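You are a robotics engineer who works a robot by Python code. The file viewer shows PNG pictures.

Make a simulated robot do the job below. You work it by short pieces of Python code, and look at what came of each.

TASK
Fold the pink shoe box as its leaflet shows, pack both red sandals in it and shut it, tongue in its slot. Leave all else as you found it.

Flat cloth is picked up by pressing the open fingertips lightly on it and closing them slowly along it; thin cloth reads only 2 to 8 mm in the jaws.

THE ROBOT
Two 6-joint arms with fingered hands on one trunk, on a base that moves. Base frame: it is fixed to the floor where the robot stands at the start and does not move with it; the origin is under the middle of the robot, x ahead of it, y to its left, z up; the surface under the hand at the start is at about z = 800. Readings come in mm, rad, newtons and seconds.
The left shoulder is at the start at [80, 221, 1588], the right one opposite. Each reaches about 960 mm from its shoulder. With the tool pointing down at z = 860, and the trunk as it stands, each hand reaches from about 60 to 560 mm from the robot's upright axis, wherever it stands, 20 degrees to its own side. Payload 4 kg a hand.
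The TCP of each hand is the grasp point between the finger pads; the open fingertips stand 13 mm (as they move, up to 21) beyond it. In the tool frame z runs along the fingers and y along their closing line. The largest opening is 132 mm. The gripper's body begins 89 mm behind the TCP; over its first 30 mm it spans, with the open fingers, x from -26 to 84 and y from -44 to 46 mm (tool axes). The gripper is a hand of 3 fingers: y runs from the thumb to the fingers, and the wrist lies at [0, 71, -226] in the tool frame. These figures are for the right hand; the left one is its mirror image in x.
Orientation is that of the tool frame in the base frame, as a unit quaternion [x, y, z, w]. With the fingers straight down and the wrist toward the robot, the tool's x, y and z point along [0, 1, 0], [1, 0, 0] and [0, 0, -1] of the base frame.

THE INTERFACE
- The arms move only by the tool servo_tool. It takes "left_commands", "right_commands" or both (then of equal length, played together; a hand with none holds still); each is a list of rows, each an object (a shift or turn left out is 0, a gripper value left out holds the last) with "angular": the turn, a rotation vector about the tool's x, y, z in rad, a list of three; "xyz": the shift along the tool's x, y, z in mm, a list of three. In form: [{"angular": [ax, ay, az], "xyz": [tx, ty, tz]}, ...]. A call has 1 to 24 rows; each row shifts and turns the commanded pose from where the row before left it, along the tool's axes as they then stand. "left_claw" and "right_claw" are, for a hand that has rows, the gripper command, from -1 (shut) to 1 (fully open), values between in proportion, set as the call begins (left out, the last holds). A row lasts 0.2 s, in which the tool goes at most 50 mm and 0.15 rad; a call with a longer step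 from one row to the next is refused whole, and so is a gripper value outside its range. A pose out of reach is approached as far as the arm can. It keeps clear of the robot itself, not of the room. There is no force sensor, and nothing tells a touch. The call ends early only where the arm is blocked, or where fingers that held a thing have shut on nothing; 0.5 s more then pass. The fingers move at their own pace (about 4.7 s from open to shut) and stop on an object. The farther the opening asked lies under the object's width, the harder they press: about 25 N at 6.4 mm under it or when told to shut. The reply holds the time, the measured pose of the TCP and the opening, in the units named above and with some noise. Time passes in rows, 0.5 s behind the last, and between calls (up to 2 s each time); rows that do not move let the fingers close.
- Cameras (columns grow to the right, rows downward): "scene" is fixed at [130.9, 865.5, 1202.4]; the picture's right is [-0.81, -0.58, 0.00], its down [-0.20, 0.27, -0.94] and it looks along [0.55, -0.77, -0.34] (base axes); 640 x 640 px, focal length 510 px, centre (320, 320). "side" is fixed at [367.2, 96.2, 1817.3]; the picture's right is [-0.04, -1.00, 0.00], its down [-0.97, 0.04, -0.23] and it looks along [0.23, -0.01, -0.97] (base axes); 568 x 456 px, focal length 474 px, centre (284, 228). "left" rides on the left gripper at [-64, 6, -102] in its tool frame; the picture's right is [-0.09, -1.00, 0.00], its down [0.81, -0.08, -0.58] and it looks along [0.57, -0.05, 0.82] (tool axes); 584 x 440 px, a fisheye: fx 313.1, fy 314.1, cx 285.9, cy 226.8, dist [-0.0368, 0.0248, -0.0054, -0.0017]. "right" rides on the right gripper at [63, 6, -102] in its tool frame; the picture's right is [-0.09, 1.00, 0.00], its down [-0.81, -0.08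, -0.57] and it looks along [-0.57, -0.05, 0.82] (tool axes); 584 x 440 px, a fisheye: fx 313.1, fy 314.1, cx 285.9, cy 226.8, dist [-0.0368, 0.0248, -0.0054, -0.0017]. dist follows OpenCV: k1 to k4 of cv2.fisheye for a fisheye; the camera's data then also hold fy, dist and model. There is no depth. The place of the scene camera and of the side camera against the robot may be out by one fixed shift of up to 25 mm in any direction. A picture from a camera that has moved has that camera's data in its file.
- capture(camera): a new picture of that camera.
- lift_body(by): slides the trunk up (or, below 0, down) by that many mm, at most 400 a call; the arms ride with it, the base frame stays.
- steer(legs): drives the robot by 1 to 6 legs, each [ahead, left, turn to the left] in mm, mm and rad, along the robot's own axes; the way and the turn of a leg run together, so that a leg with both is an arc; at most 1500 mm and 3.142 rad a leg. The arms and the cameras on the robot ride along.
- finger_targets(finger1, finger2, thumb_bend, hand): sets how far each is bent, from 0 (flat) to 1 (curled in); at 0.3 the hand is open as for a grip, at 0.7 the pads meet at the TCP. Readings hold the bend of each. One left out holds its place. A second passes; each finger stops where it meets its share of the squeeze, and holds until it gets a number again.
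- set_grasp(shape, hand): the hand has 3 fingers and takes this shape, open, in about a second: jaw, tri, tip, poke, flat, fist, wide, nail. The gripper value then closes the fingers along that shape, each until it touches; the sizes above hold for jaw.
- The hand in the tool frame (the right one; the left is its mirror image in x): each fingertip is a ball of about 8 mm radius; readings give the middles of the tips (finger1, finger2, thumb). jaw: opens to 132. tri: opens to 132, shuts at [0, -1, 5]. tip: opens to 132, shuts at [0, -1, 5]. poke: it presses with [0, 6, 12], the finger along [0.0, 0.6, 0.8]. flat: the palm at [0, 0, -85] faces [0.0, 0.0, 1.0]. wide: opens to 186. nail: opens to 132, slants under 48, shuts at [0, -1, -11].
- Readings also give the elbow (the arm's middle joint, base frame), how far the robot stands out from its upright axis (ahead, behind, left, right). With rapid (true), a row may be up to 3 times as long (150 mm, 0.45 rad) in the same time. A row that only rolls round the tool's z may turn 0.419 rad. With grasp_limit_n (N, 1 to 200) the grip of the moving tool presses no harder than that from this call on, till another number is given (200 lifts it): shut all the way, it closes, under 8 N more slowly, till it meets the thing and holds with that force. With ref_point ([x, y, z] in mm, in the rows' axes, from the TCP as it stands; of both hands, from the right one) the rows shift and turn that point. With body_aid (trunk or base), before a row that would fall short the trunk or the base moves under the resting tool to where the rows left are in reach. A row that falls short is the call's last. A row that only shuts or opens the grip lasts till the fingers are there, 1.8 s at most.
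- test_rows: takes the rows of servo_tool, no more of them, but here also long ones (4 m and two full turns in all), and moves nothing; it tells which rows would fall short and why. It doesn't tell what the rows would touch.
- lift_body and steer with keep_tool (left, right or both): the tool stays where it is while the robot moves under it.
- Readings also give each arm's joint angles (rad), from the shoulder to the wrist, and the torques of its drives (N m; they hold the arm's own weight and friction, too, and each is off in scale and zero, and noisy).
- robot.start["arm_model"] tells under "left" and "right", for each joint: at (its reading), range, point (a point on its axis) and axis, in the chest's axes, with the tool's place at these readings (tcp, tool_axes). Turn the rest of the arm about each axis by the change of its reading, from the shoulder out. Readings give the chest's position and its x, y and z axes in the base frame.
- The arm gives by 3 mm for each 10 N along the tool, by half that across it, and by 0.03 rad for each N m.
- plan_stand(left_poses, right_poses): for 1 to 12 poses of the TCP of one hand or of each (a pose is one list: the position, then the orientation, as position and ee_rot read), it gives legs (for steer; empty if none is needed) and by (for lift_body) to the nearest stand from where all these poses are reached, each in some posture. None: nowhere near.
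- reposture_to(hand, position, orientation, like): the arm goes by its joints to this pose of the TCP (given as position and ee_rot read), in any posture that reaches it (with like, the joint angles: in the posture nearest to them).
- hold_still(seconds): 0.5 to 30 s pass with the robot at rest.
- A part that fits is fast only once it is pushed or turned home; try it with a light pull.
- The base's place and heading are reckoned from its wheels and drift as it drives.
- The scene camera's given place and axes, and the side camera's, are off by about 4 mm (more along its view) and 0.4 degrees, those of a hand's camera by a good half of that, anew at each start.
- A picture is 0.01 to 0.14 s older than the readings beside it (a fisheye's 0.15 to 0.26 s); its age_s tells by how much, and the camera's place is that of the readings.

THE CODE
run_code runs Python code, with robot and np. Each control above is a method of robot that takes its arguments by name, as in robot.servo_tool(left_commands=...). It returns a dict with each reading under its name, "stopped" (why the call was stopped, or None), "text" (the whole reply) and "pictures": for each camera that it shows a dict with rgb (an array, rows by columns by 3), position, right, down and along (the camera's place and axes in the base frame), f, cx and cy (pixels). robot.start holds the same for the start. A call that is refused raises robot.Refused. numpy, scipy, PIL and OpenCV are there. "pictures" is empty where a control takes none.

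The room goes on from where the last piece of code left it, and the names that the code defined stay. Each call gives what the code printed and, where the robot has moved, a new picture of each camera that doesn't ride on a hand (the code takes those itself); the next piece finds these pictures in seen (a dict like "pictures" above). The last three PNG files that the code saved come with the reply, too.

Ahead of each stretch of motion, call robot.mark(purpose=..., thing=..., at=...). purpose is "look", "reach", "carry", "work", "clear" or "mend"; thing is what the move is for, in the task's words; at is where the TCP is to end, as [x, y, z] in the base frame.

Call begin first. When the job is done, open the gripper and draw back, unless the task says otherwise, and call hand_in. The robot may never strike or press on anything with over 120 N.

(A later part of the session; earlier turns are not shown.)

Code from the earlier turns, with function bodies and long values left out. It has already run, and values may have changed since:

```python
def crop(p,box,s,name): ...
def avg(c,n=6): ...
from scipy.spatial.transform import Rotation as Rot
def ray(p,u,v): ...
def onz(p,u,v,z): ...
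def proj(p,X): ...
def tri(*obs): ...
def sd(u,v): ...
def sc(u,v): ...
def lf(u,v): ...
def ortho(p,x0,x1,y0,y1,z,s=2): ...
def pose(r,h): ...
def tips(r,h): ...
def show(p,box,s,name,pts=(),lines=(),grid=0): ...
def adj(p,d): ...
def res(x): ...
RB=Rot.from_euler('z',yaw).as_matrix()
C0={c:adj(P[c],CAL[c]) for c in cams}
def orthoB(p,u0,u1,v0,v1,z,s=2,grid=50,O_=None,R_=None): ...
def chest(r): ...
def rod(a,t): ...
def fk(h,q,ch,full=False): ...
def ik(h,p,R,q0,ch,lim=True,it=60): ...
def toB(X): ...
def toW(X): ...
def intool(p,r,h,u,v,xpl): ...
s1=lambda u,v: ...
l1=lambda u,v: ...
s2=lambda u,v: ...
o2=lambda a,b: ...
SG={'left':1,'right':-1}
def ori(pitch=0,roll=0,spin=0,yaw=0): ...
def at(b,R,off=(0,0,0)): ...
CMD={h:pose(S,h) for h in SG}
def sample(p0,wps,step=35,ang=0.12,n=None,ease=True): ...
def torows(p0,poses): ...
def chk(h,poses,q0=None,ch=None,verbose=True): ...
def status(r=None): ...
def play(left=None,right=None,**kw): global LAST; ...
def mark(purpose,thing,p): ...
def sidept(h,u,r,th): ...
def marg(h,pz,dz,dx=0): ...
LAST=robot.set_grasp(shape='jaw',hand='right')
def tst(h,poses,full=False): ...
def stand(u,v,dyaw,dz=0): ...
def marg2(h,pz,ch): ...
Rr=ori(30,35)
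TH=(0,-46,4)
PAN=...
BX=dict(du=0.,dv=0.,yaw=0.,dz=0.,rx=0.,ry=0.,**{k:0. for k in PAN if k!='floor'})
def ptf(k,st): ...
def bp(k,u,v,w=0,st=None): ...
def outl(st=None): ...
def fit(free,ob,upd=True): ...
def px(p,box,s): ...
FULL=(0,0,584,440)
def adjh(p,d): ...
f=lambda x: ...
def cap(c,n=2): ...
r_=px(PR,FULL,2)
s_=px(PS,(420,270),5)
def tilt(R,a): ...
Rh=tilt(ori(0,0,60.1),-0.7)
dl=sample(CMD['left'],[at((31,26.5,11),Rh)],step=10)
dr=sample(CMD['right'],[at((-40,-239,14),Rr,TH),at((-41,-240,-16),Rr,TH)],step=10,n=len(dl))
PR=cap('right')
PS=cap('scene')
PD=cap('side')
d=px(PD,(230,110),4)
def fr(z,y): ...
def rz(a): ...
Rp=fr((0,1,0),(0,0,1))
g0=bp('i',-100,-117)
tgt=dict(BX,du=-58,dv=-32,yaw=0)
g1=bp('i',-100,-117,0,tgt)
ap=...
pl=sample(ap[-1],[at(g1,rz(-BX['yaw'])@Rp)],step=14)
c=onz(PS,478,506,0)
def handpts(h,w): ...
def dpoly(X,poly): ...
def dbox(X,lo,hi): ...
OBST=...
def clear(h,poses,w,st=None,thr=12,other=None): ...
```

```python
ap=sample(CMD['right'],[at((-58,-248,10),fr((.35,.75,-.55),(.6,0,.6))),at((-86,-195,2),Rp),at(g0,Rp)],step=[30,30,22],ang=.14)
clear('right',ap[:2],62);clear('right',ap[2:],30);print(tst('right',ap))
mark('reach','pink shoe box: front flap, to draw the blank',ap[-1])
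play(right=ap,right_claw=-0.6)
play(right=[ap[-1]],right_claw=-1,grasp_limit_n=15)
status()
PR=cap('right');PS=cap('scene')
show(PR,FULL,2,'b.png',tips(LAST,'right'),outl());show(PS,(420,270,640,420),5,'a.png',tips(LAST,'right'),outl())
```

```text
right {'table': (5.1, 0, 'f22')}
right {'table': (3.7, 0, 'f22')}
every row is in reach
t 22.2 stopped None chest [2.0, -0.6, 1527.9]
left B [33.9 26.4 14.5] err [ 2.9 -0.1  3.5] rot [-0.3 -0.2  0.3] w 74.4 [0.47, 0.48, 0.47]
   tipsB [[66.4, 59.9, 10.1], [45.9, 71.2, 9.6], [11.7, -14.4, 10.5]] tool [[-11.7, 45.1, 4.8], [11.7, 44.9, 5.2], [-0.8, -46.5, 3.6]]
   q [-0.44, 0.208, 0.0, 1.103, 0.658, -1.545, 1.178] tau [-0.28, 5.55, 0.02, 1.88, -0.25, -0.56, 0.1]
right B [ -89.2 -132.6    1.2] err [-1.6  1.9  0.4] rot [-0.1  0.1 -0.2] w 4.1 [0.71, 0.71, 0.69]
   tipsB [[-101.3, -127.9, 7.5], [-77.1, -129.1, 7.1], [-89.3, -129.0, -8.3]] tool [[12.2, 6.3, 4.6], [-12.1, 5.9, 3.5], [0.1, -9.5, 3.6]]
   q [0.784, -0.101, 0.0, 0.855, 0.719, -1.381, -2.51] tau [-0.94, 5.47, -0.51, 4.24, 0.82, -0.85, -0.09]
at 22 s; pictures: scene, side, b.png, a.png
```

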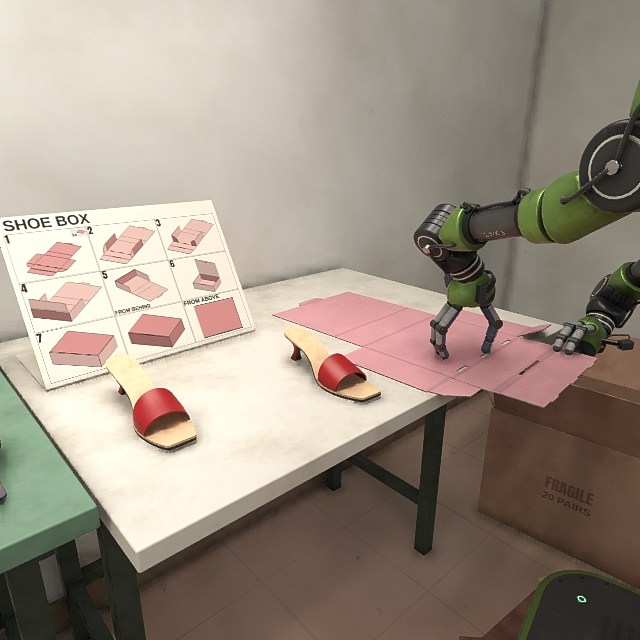

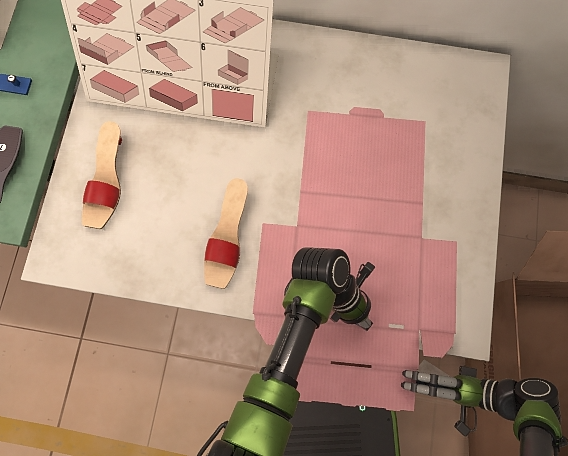

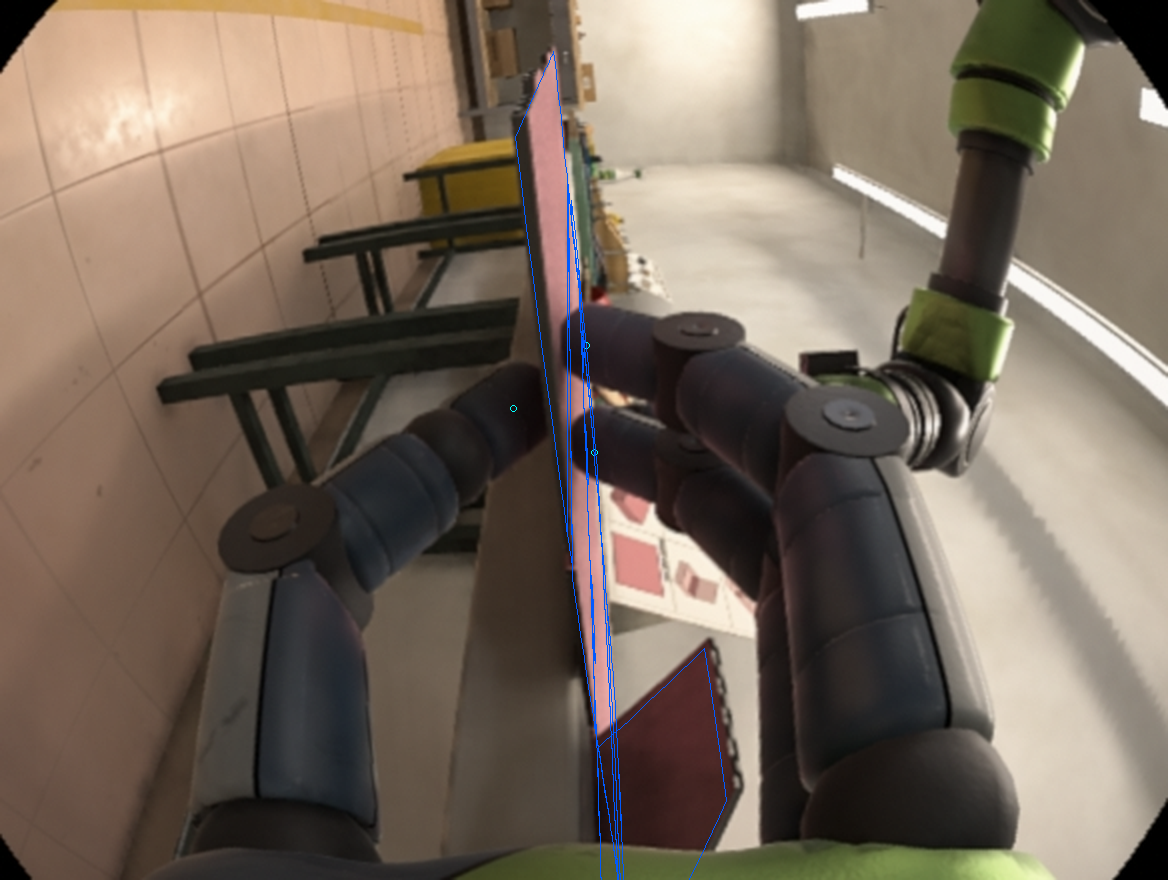

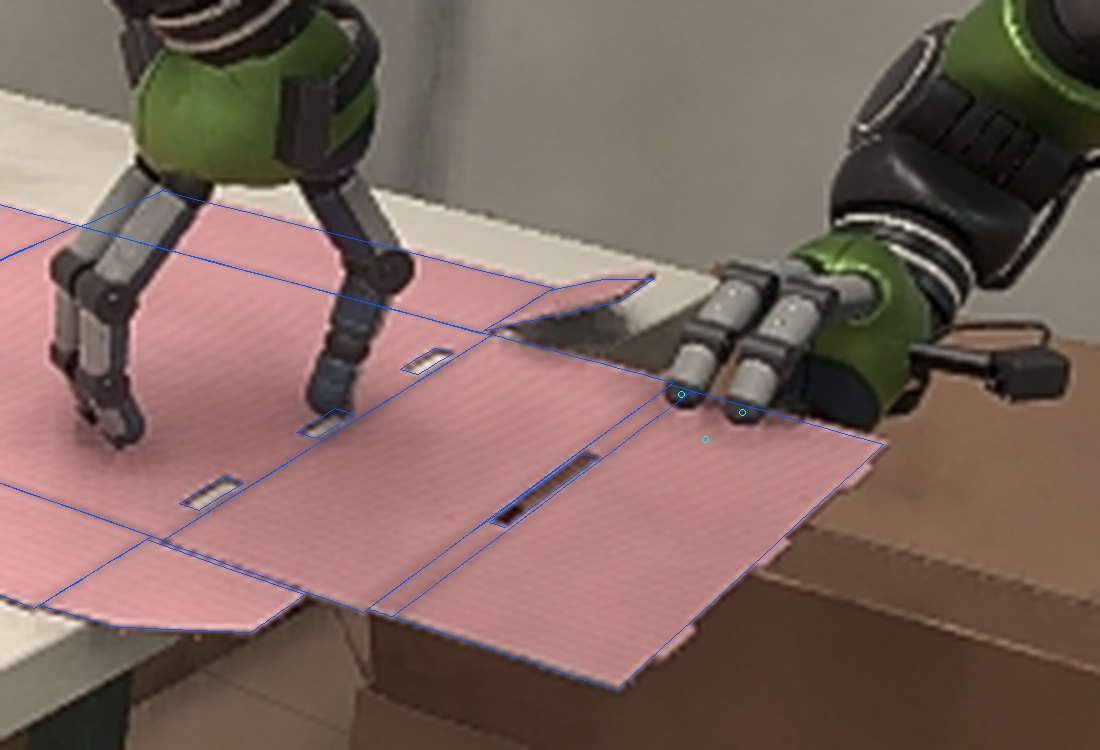

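```python
Rh=tilt(ori(0,0,80),-0.2)
pl=[CMD['right']]+sample(CMD['right'],[at(g1,rz(-BX['yaw'])@Rp)],step=12)
hl=[at((32,26,20),CMD['left'][1])];hl+=sample(hl[0],[at((14,10,28),Rh)],n=len(pl));hl+=sample(hl[-1],[at((14,10,11),Rh)],step=6)
print(tst('left',hl),len(pl),len(hl))
mark('carry','pink shoe box: draw the blank to the table edge',pl[-1])
play(hl,pl,left_claw=1);status()
BX.update(tgt)
PD=cap('side');PL=cap('left')
show(PL,FULL,2,'b.png',tips(LAST,'left'),outl());show(PD,(230,110,530,456),4,'a.png',[],outl())
```

```text
every row is in reach 8 13
t 25.1 stopped None chest [1.3, -0.6, 1528.0]
left B [14.6 11.1 12.1] err [0.6 1.1 1.1] rot [ 0.1  0.2 -0.2] w 131.7 [0.3, 0.3, 0.29]
   tipsB [[39.4, 81.5, 7.8], [15.2, 85.6, 7.6], [1.3, -63.6, 7.9]] tool [[-12.0, 73.7, 4.7], [12.6, 73.4, 4.9], [-0.2, -75.9, 3.8]]
   q [-0.482, 0.105, 0.0, 1.227, 0.714, -1.333, 1.484] tau [0.39, 9.15, -0.42, 4.38, 0.39, 0.34, -0.15]
right B [-158.9 -147.6    1.7] err [-0.9  1.4  0.9] rot [ 0.1  0.4 -0.1] w 3.8 [0.71, 0.71, 0.69]
   tipsB [[-170.6, -142.0, 8.1], [-146.5, -145.0, 7.5], [-158.3, -146.7, -7.6]] tool [[12.2, 6.3, 4.6], [-12.1, 5.9, 3.5], [-0.6, -9.3, 0.9]]
   q [1.169, -0.229, 0.0, 0.965, 0.51, -1.491, -2.693] tau [-1.53, 1.78, -0.58, 2.53, 0.61, -1.16, -0.11]
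at 25 s; pictures: scene, side, b.png, a.png
```

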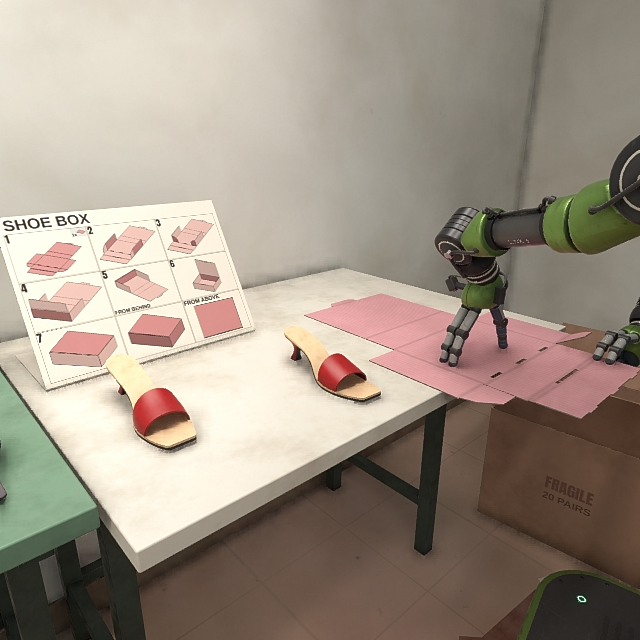

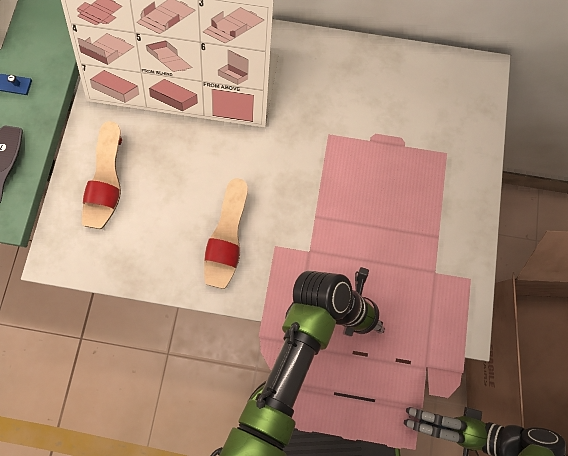

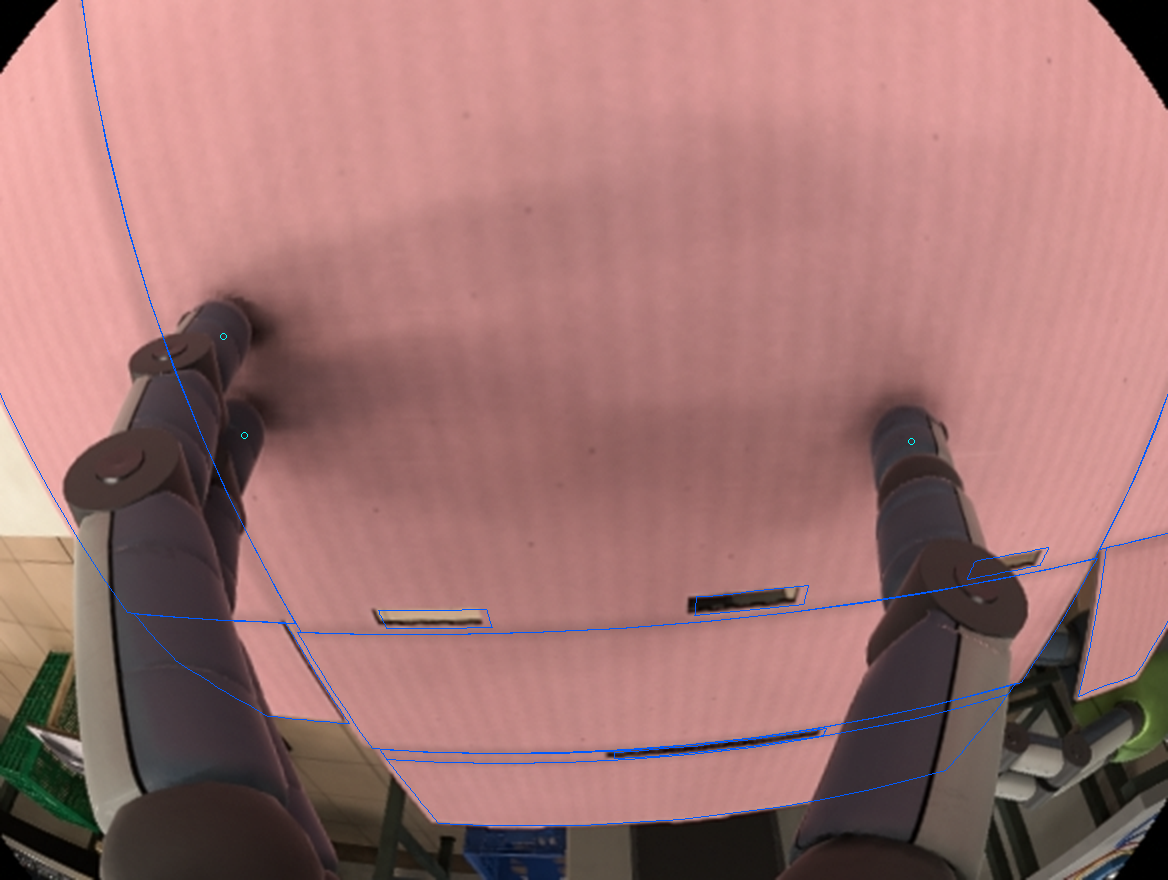

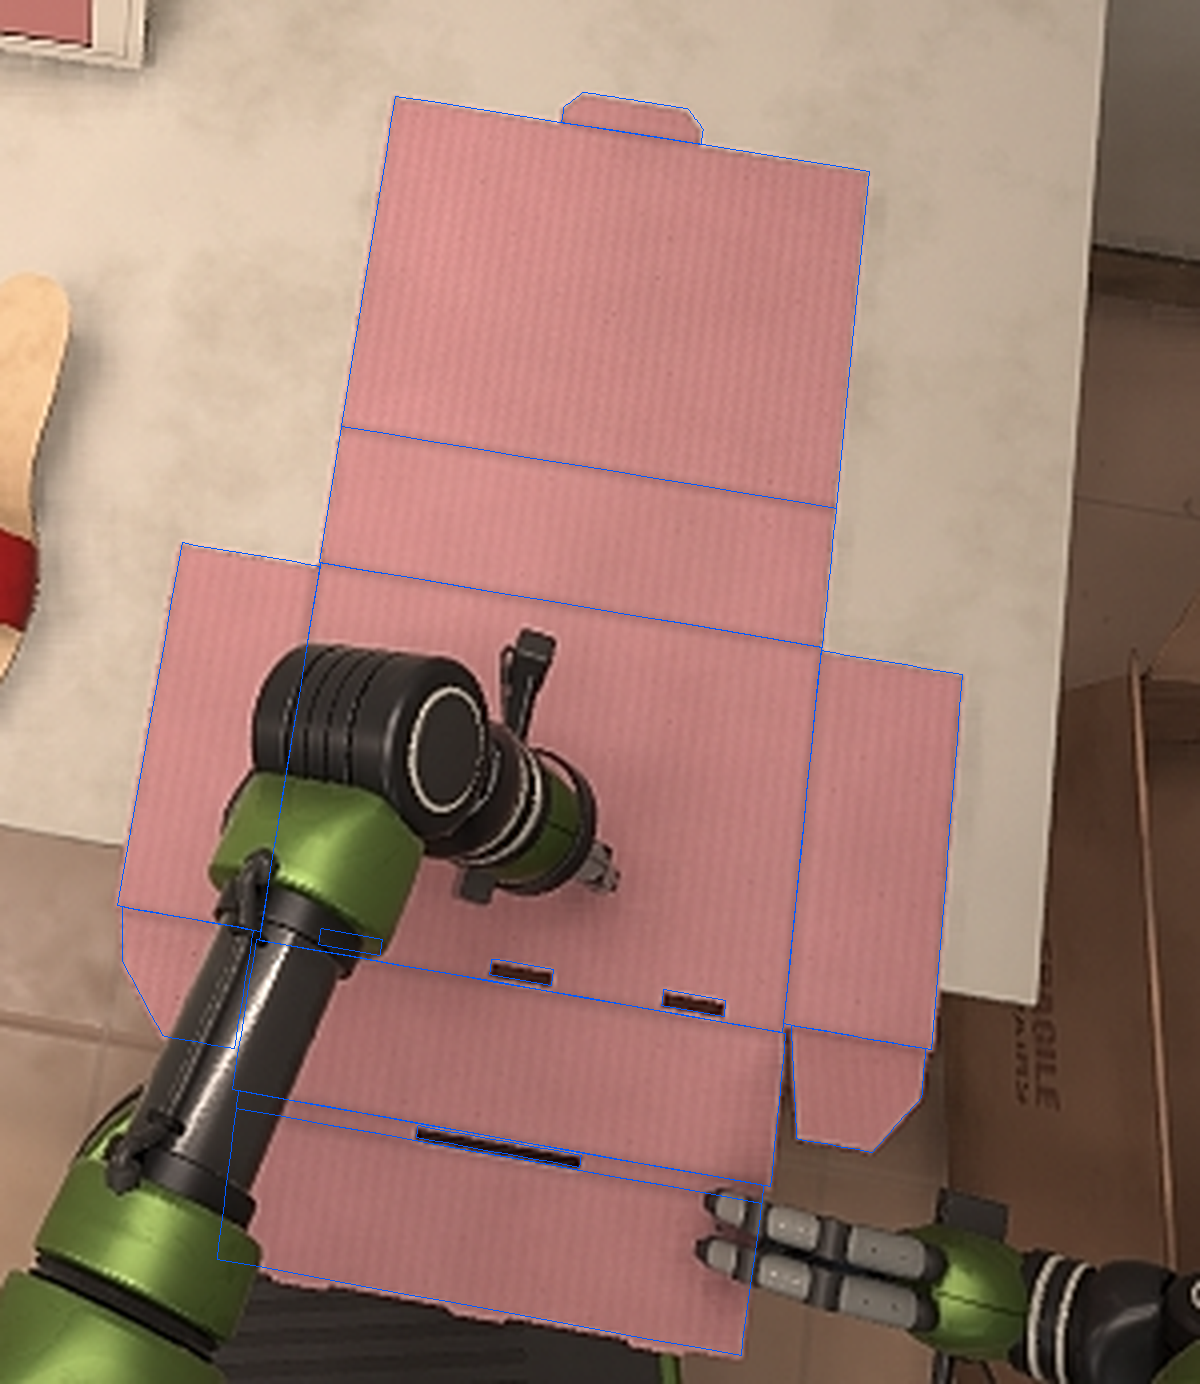

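```python
BX['dz']=-1.8   # card middle is about 801.7
def thumb(w): return (0,-(w/2+9),4)
def claw(w): return w/66-1
def wallpt(k,u,r,th,off=10):
    s=1 if k=='sL' else -1
    return bp(k,u,s*(135.5+r),-off,dict(BX,**{k:th}))
w=56;TH=thumb(w)
Rs=fr((.17,.97,-.17),(0,0,1))
p0=CMD['right']
ap=[p0,(p0[0]+RB@np.array([0,-1,0]),p0[1])]
ap+=sample(ap[-1],[at((-152,-185,3),p0[1]),at((-100,-226,-21),Rs,TH),at((-41,-229,-16),Rs,TH)],step=[12,20,18])
ths=[0,15,30,45,60,75,90,105,115,125]
sw=sample(ap[-1],[at(wallpt('sR',17+min(t,60)/12,62,t),Rs,TH) for t in ths],step=13)
chk('right',ap+sw);print(tst('right',ap+sw));clear('right',ap[6:],40);clear('right',ap[8:],56)
clear('right',sw[-1:],56,dict(BX,sR=125),other=([CMD['left']],132));print(len(ap),len(sw))
```

```text
right n 25 err 0.0 7 min [ 0.68 -0.33  0.9   0.45 -1.6  -2.73] max [ 1.25 -0.1   1.54  0.67 -1.45 -2.02] dq 0.08
every row is in reach
right {'table': (5.8, 6, 'th2'), 'sR': (-2.2, 6, 'th2'), 'eR': (0.5, 5, 'th2')}
right {'table': (6.0, 4, 'th2'), 'sR': (5.7, 4, 'th2'), 'eR': (7.2, 3, 'th2')}
right {'sR': (0.2, 0, 'th2'), 'other': (74.8, 0, 'th2')}
13 12
at 25 s; pictures: scene, side
```

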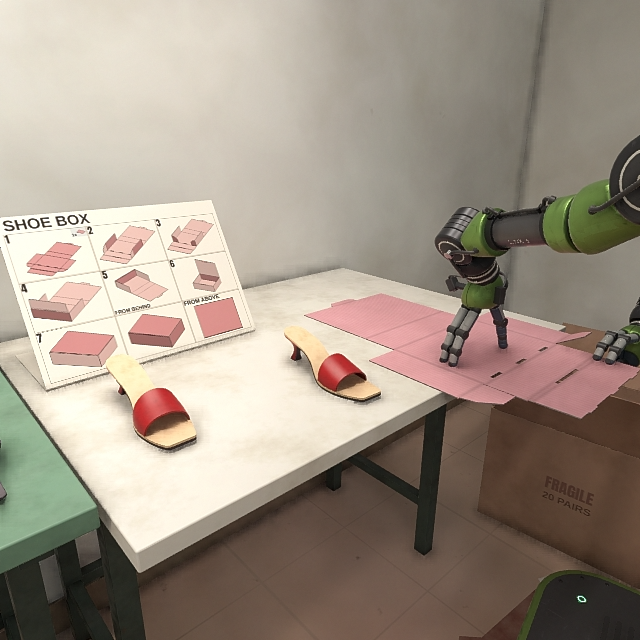

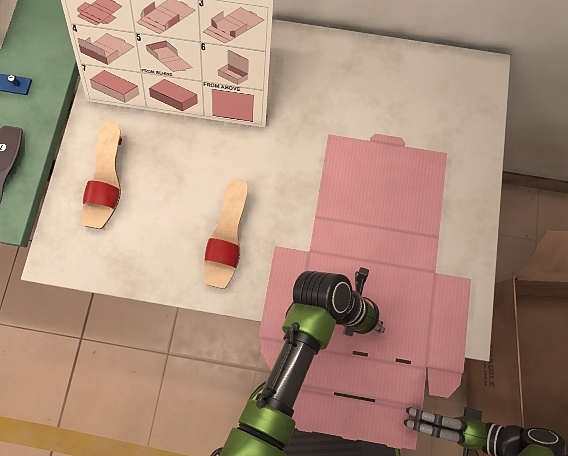

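```python
mark('reach','pink shoe box: right side wall',ap[-1])
play([at((14,10,9.5),Rh),at((14,10,7.5),Rh)],ap,right_claw=claw(w),grasp_limit_n=200);status()
tb=toB(tips(LAST,'right'))[2]
if np.linalg.norm(tb-[-41,-229,-16])<6:
    mark('work','pink shoe box: fold the right side wall up',sw[-1])
    play(right=sw);status();BX['sR']=125
PR=cap('right');PS=cap('scene');PL=cap('left')
show(PR,FULL,2,'b.png',tips(LAST,'right'),outl());show(PS,(420,270,640,420),5,'a.png',tips(LAST,'right'),outl());show(PL,FULL,2,'c.png',[],outl())
```

```text
t 28.3 stopped None chest [-0.3, -1.9, 1527.7]
left B [13.4 10.  10.3] err [-0.6 -0.   2.8] rot [ 0.1  0.  -0.1] w 130.8 [0.29, 0.3, 0.31]
   tipsB [[38.6, 82.0, 5.6], [13.8, 84.5, 5.8], [0.2, -64.7, 6.1]] tool [[-12.2, 75.3, 5.1], [12.6, 73.4, 4.9], [-0.2, -75.9, 3.8]]
   q [-0.483, 0.106, 0.0, 1.223, 0.712, -1.328, 1.482] tau [-0.68, 6.4, -0.18, 2.32, 0.1, 0.39, -0.21]
right B [ -43.1 -224.6   21.4] err [-2.5  2.   0.3] rot [ 0.  -0.1 -0.3] w 54.8 [0.53, 0.53, 0.53]
   tipsB [[-53.2, -211.8, 56.0], [-29.4, -216.0, 54.9], [-42.9, -227.6, -15.1]] tool [[12.2, 35.9, 4.8], [-11.9, 34.9, 5.1], [-0.7, -36.5, 3.4]]
   q [1.0, -0.112, 0.0, 1.105, 0.564, -1.463, -2.377] tau [-0.52, 5.84, -0.57, 5.13, 0.87, -0.77, -0.1]
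t 31.4 stopped None chest [-0.4, -1.8, 1527.7]
left B [15.6 10.  11.1] err [ 1.6 -0.   3.6] rot [ 0.  -0.1 -0.1] w 132.0 [0.3, 0.3, 0.23]
   tipsB [[40.2, 80.8, 5.8], [16.7, 85.0, 5.1], [3.2, -63.5, 5.6]] tool [[-11.8, 74.0, 5.6], [12.1, 74.0, 6.3], [-0.7, -74.5, 5.2]]
   q [-0.482, 0.105, 0.0, 1.225, 0.717, -1.328, 1.48] tau [-0.29, 5.56, -0.1, 2.43, 0.02, 0.19, -0.19]
right B [ -37.8 -138.    93.5] err [-2.2 -0.2  0.4] rot [-0.1 -0.1 -0.4] w 54.4 [0.53, 0.53, 0.54]
   tipsB [[-48.0, -125.1, 128.0], [-24.2, -129.3, 127.1], [-38.1, -140.1, 57.9]] tool [[12.2, 35.9, 4.8], [-11.9, 34.9, 5.1], [0.0, -35.4, 4.0]]
   q [0.688, -0.349, 0.0, 1.553, 0.67, -1.47, -2.028] tau [-1.57, 0.27, -0.46, 4.79, 0.9, -0.66, -0.21]
at 32 s; pictures: scene, side, b.png, a.png, c.png
```

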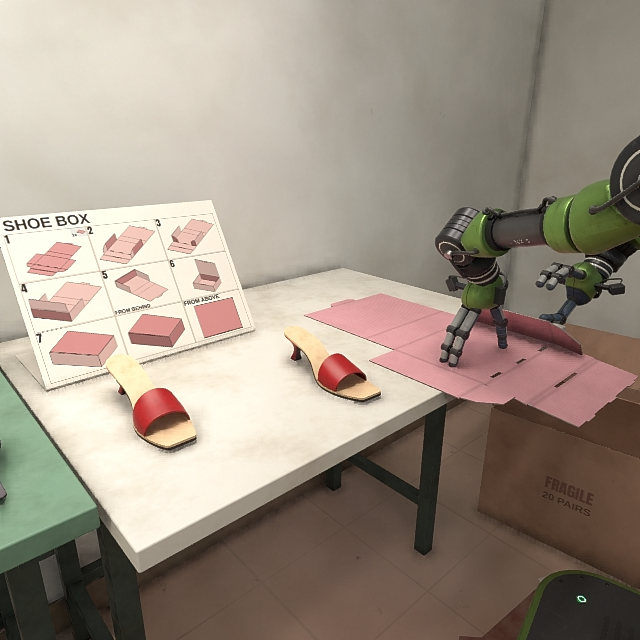

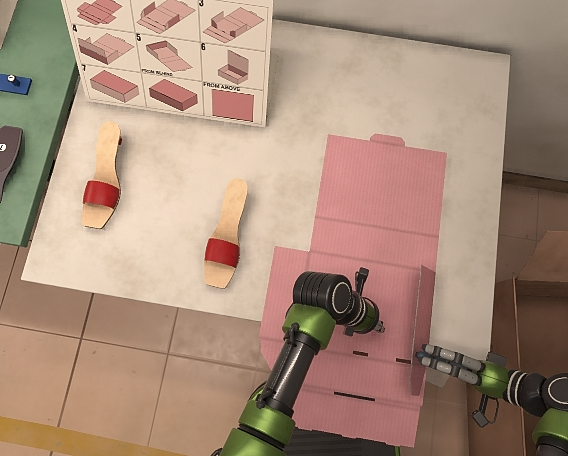

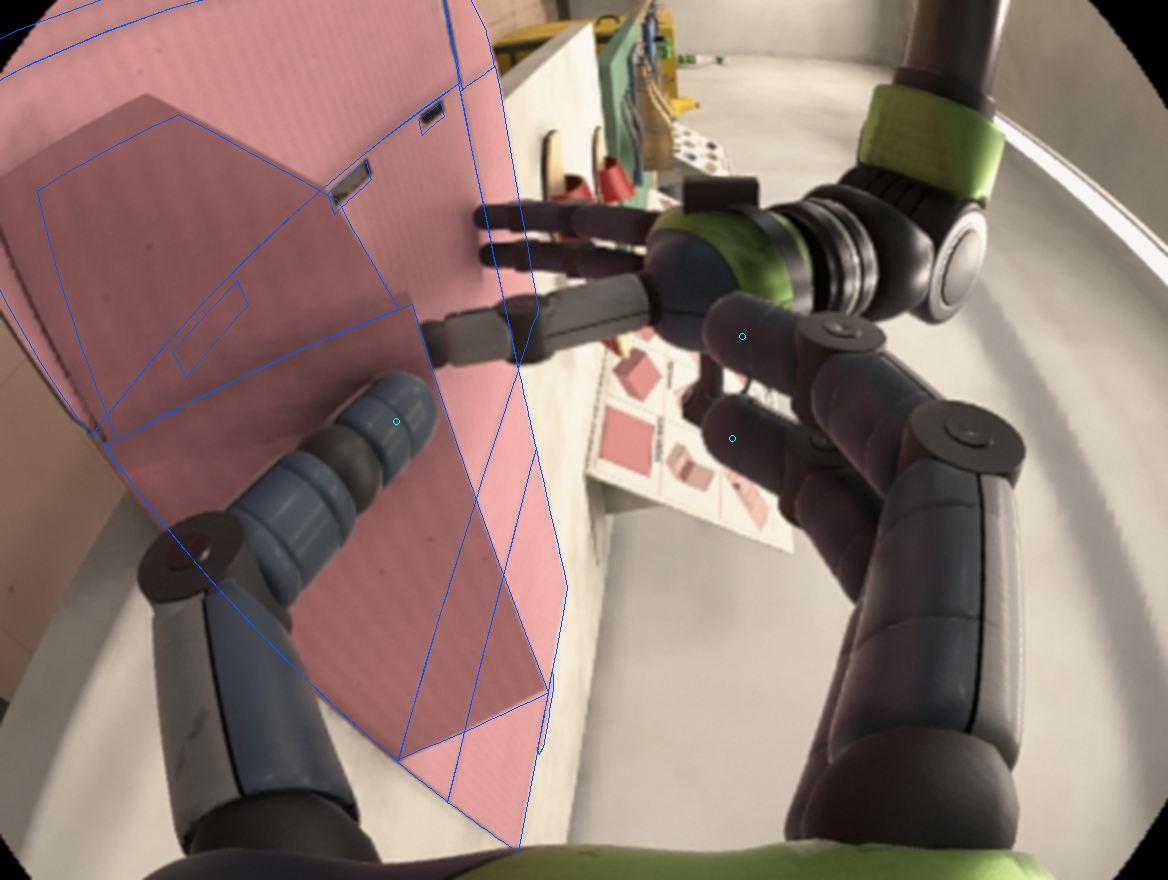

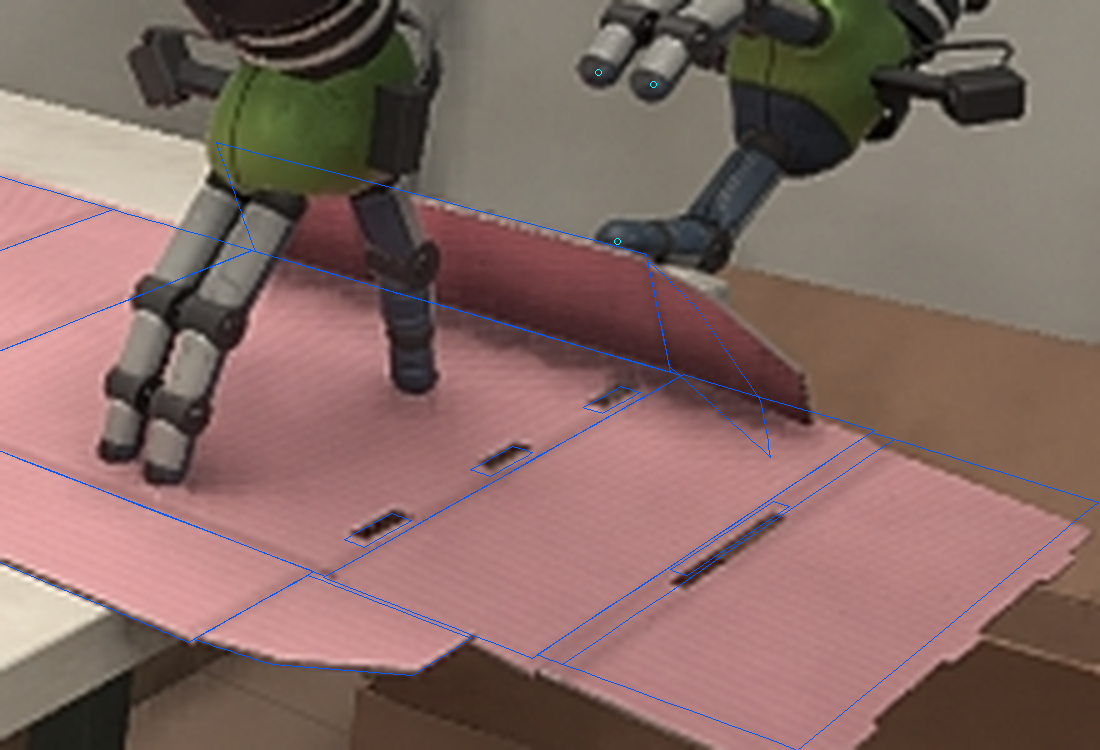

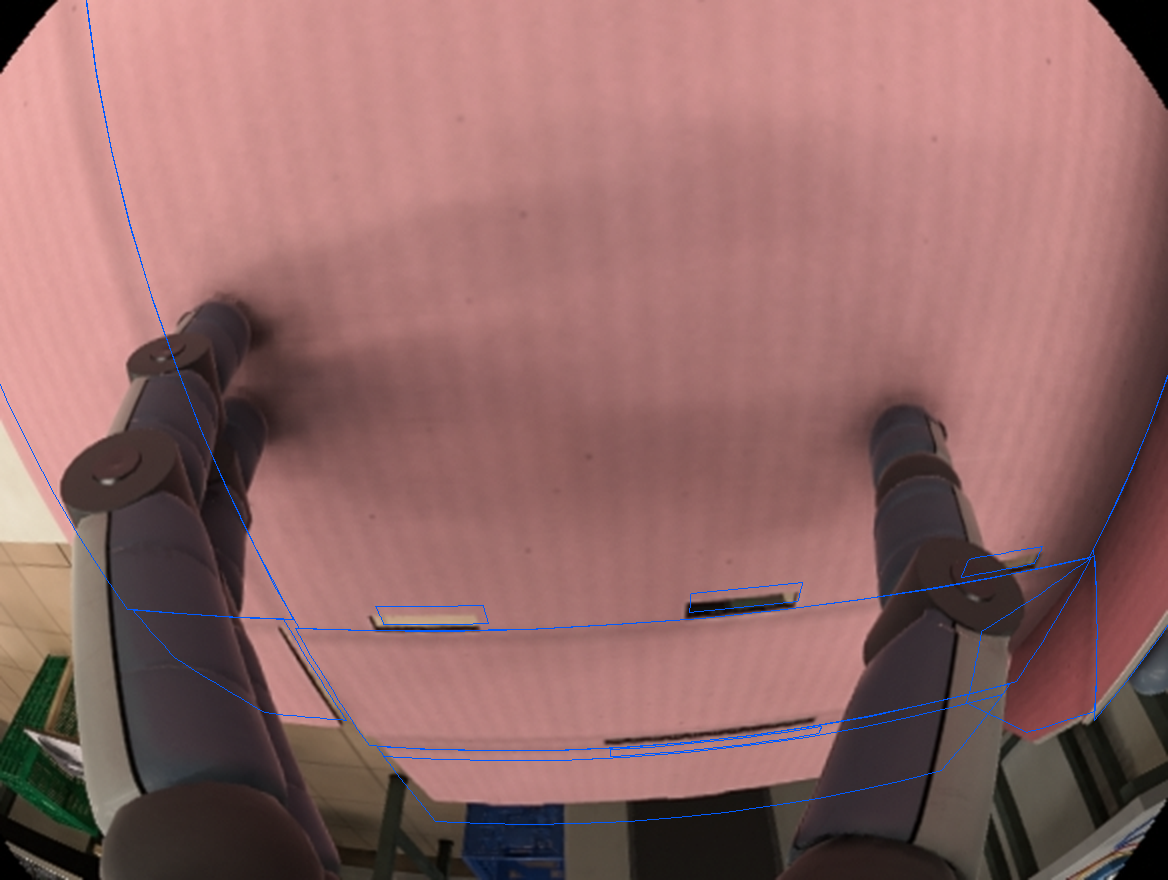

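```python
bk=sample(CMD['right'],[at(wallpt('sR',22,62,t),Rs,TH) for t in (105,88,72)],step=15)
mark('clear','pink shoe box: right side wall',bk[-1])
play(right=bk);BX['sR']=88
def views(sb=(400,250,640,440),db=(230,190,530,456),h='right'):
    global PR,PL,PS,PD,r_,l_,s_,d
    PR=cap('right');PL=cap('left');PS=cap('scene',3);PD=cap('side',3)
    r_=px(PR,FULL,2);l_=px(PL,FULL,2);s_=px(PS,sb,5);d=px(PD,db,4)
    show(PS,sb,5,'a.png',[],outl());show(PD,db,4,'b.png',[],outl());show(PR if h=='right' else PL,FULL,2,'c.png',tips(LAST,h),outl())
views()
```

```text
at 34 s; pictures: scene, side, a.png, b.png, c.png
```

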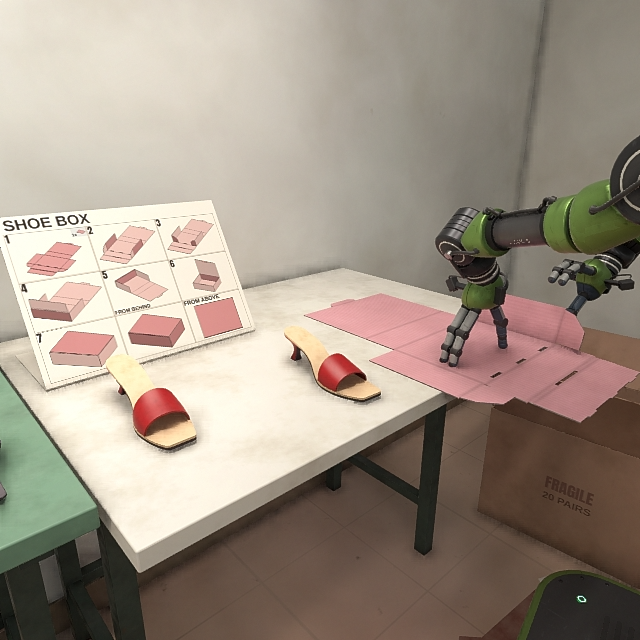

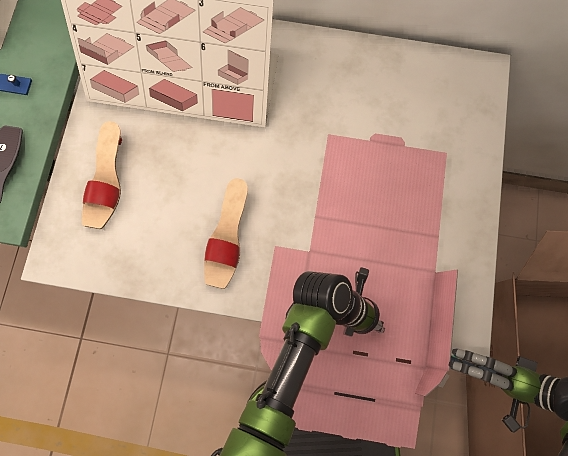

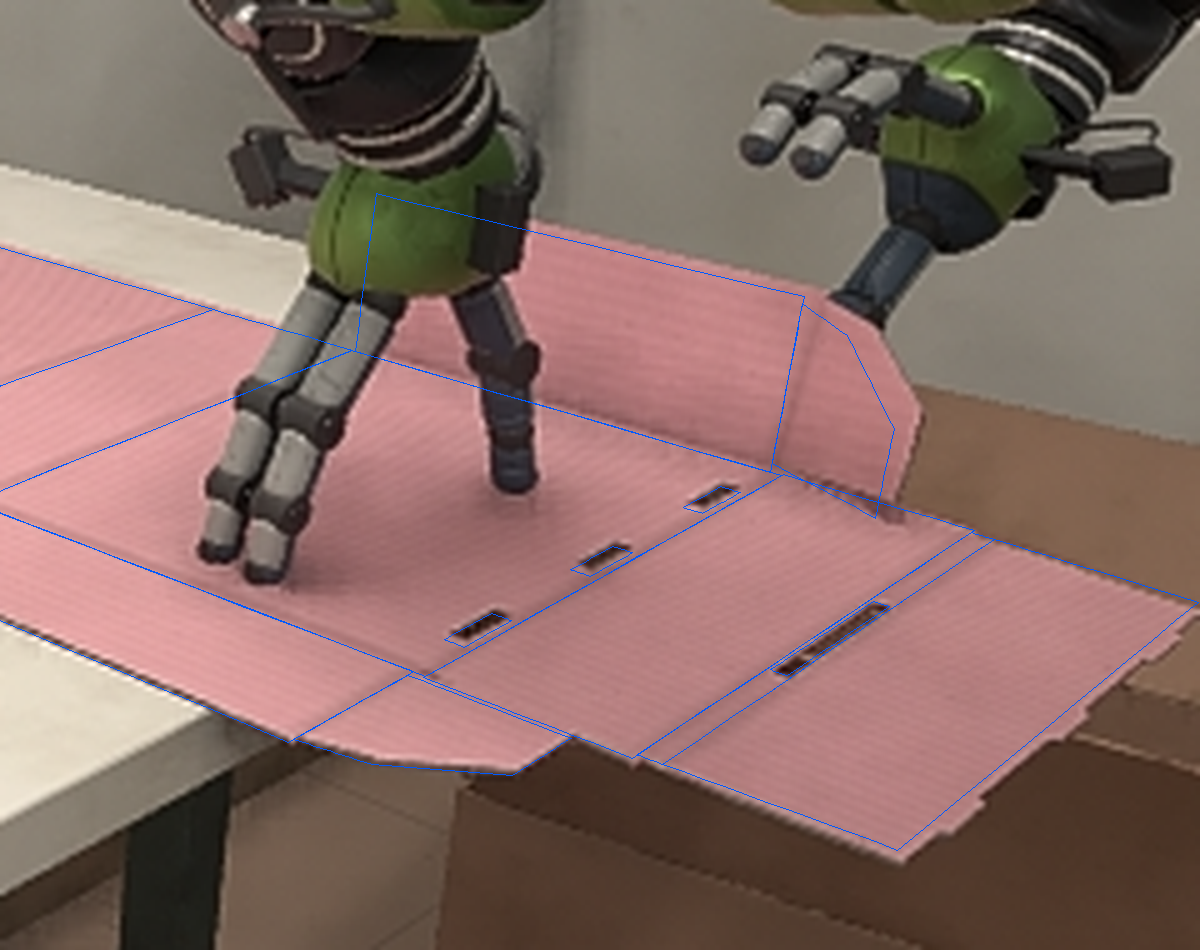

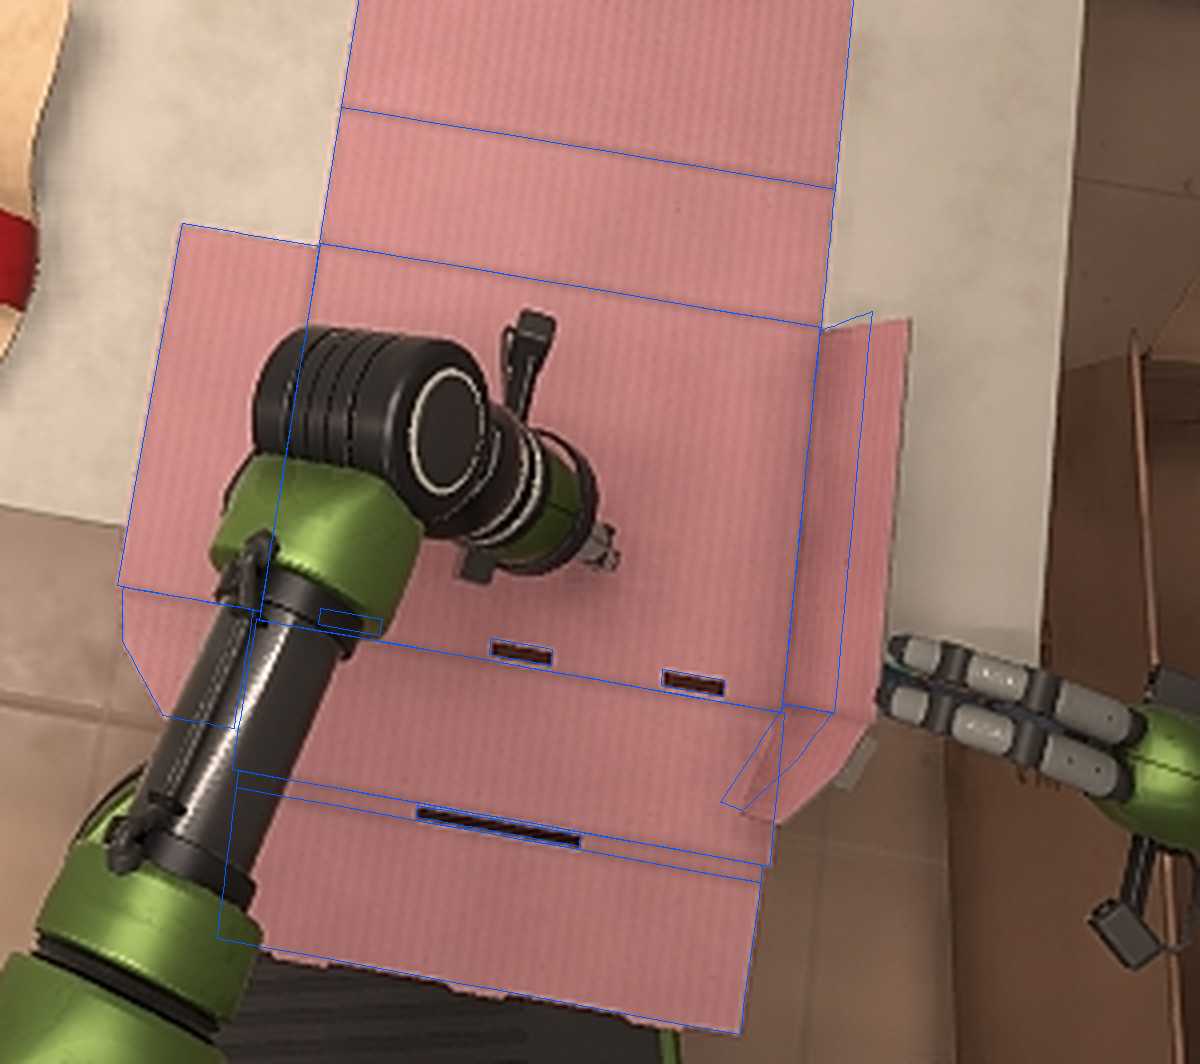

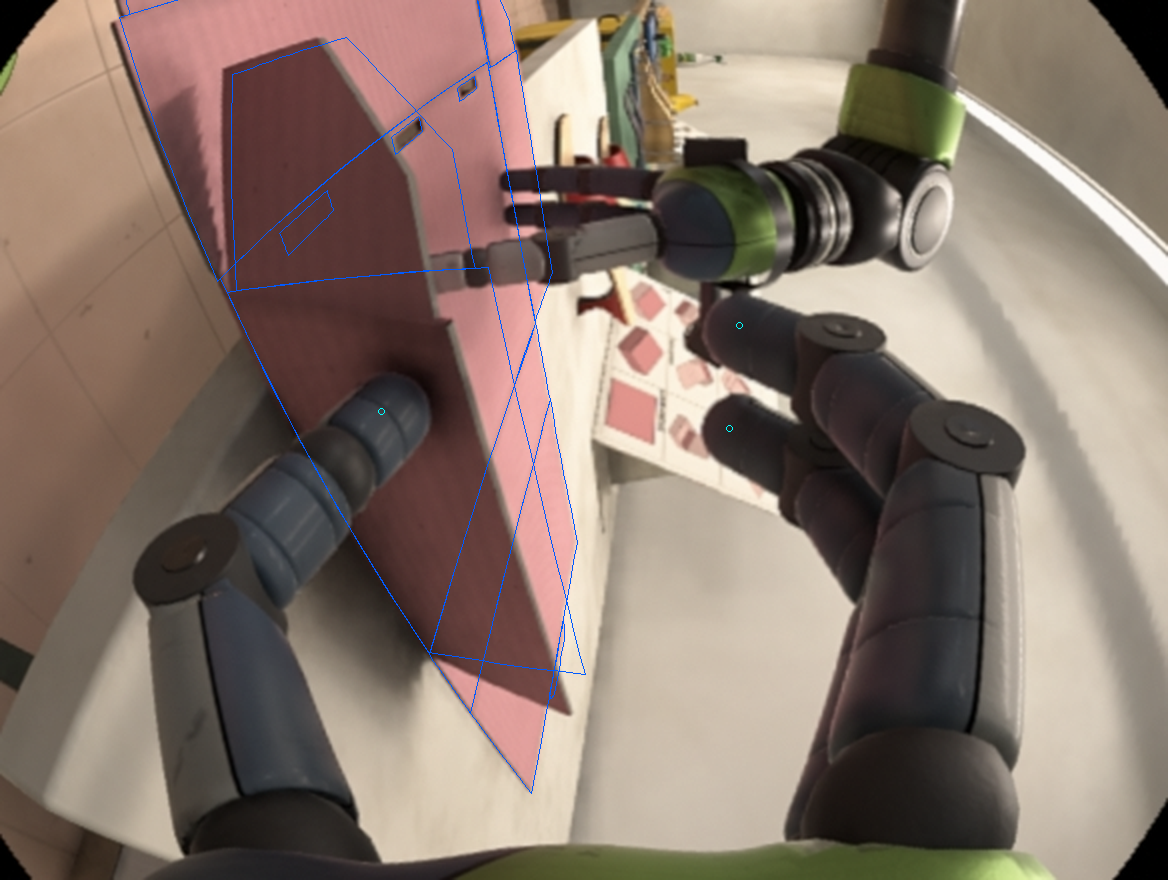

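```python
fit(['sR','eR'],[(('sR',196,-211),d(910,319)),(('sR',1.5,-211),r_(448,321)),(('sR',196,-211),r_(570,715)),(('eR',-58.2,-139.3),r_(223,69)),(('eR',-58.2,-176.3),r_(323,38))])
bk=sample(CMD['right'],[at(wallpt('sR',22,62,t),Rs,TH) for t in (60,45)],step=15)
mark('clear','pink shoe box: right side wall',bk[-1])
play(right=bk);views()
```

```text
{'sR': 72.9, 'eR': 20.8} res [[-0.2, -0.1], [-1.2, -1.0], [0.6, -0.5], [1.7, -0.5], [-1.3, -0.8]]
at 35 s; pictures: scene, side, a.png, b.png, c.png
```

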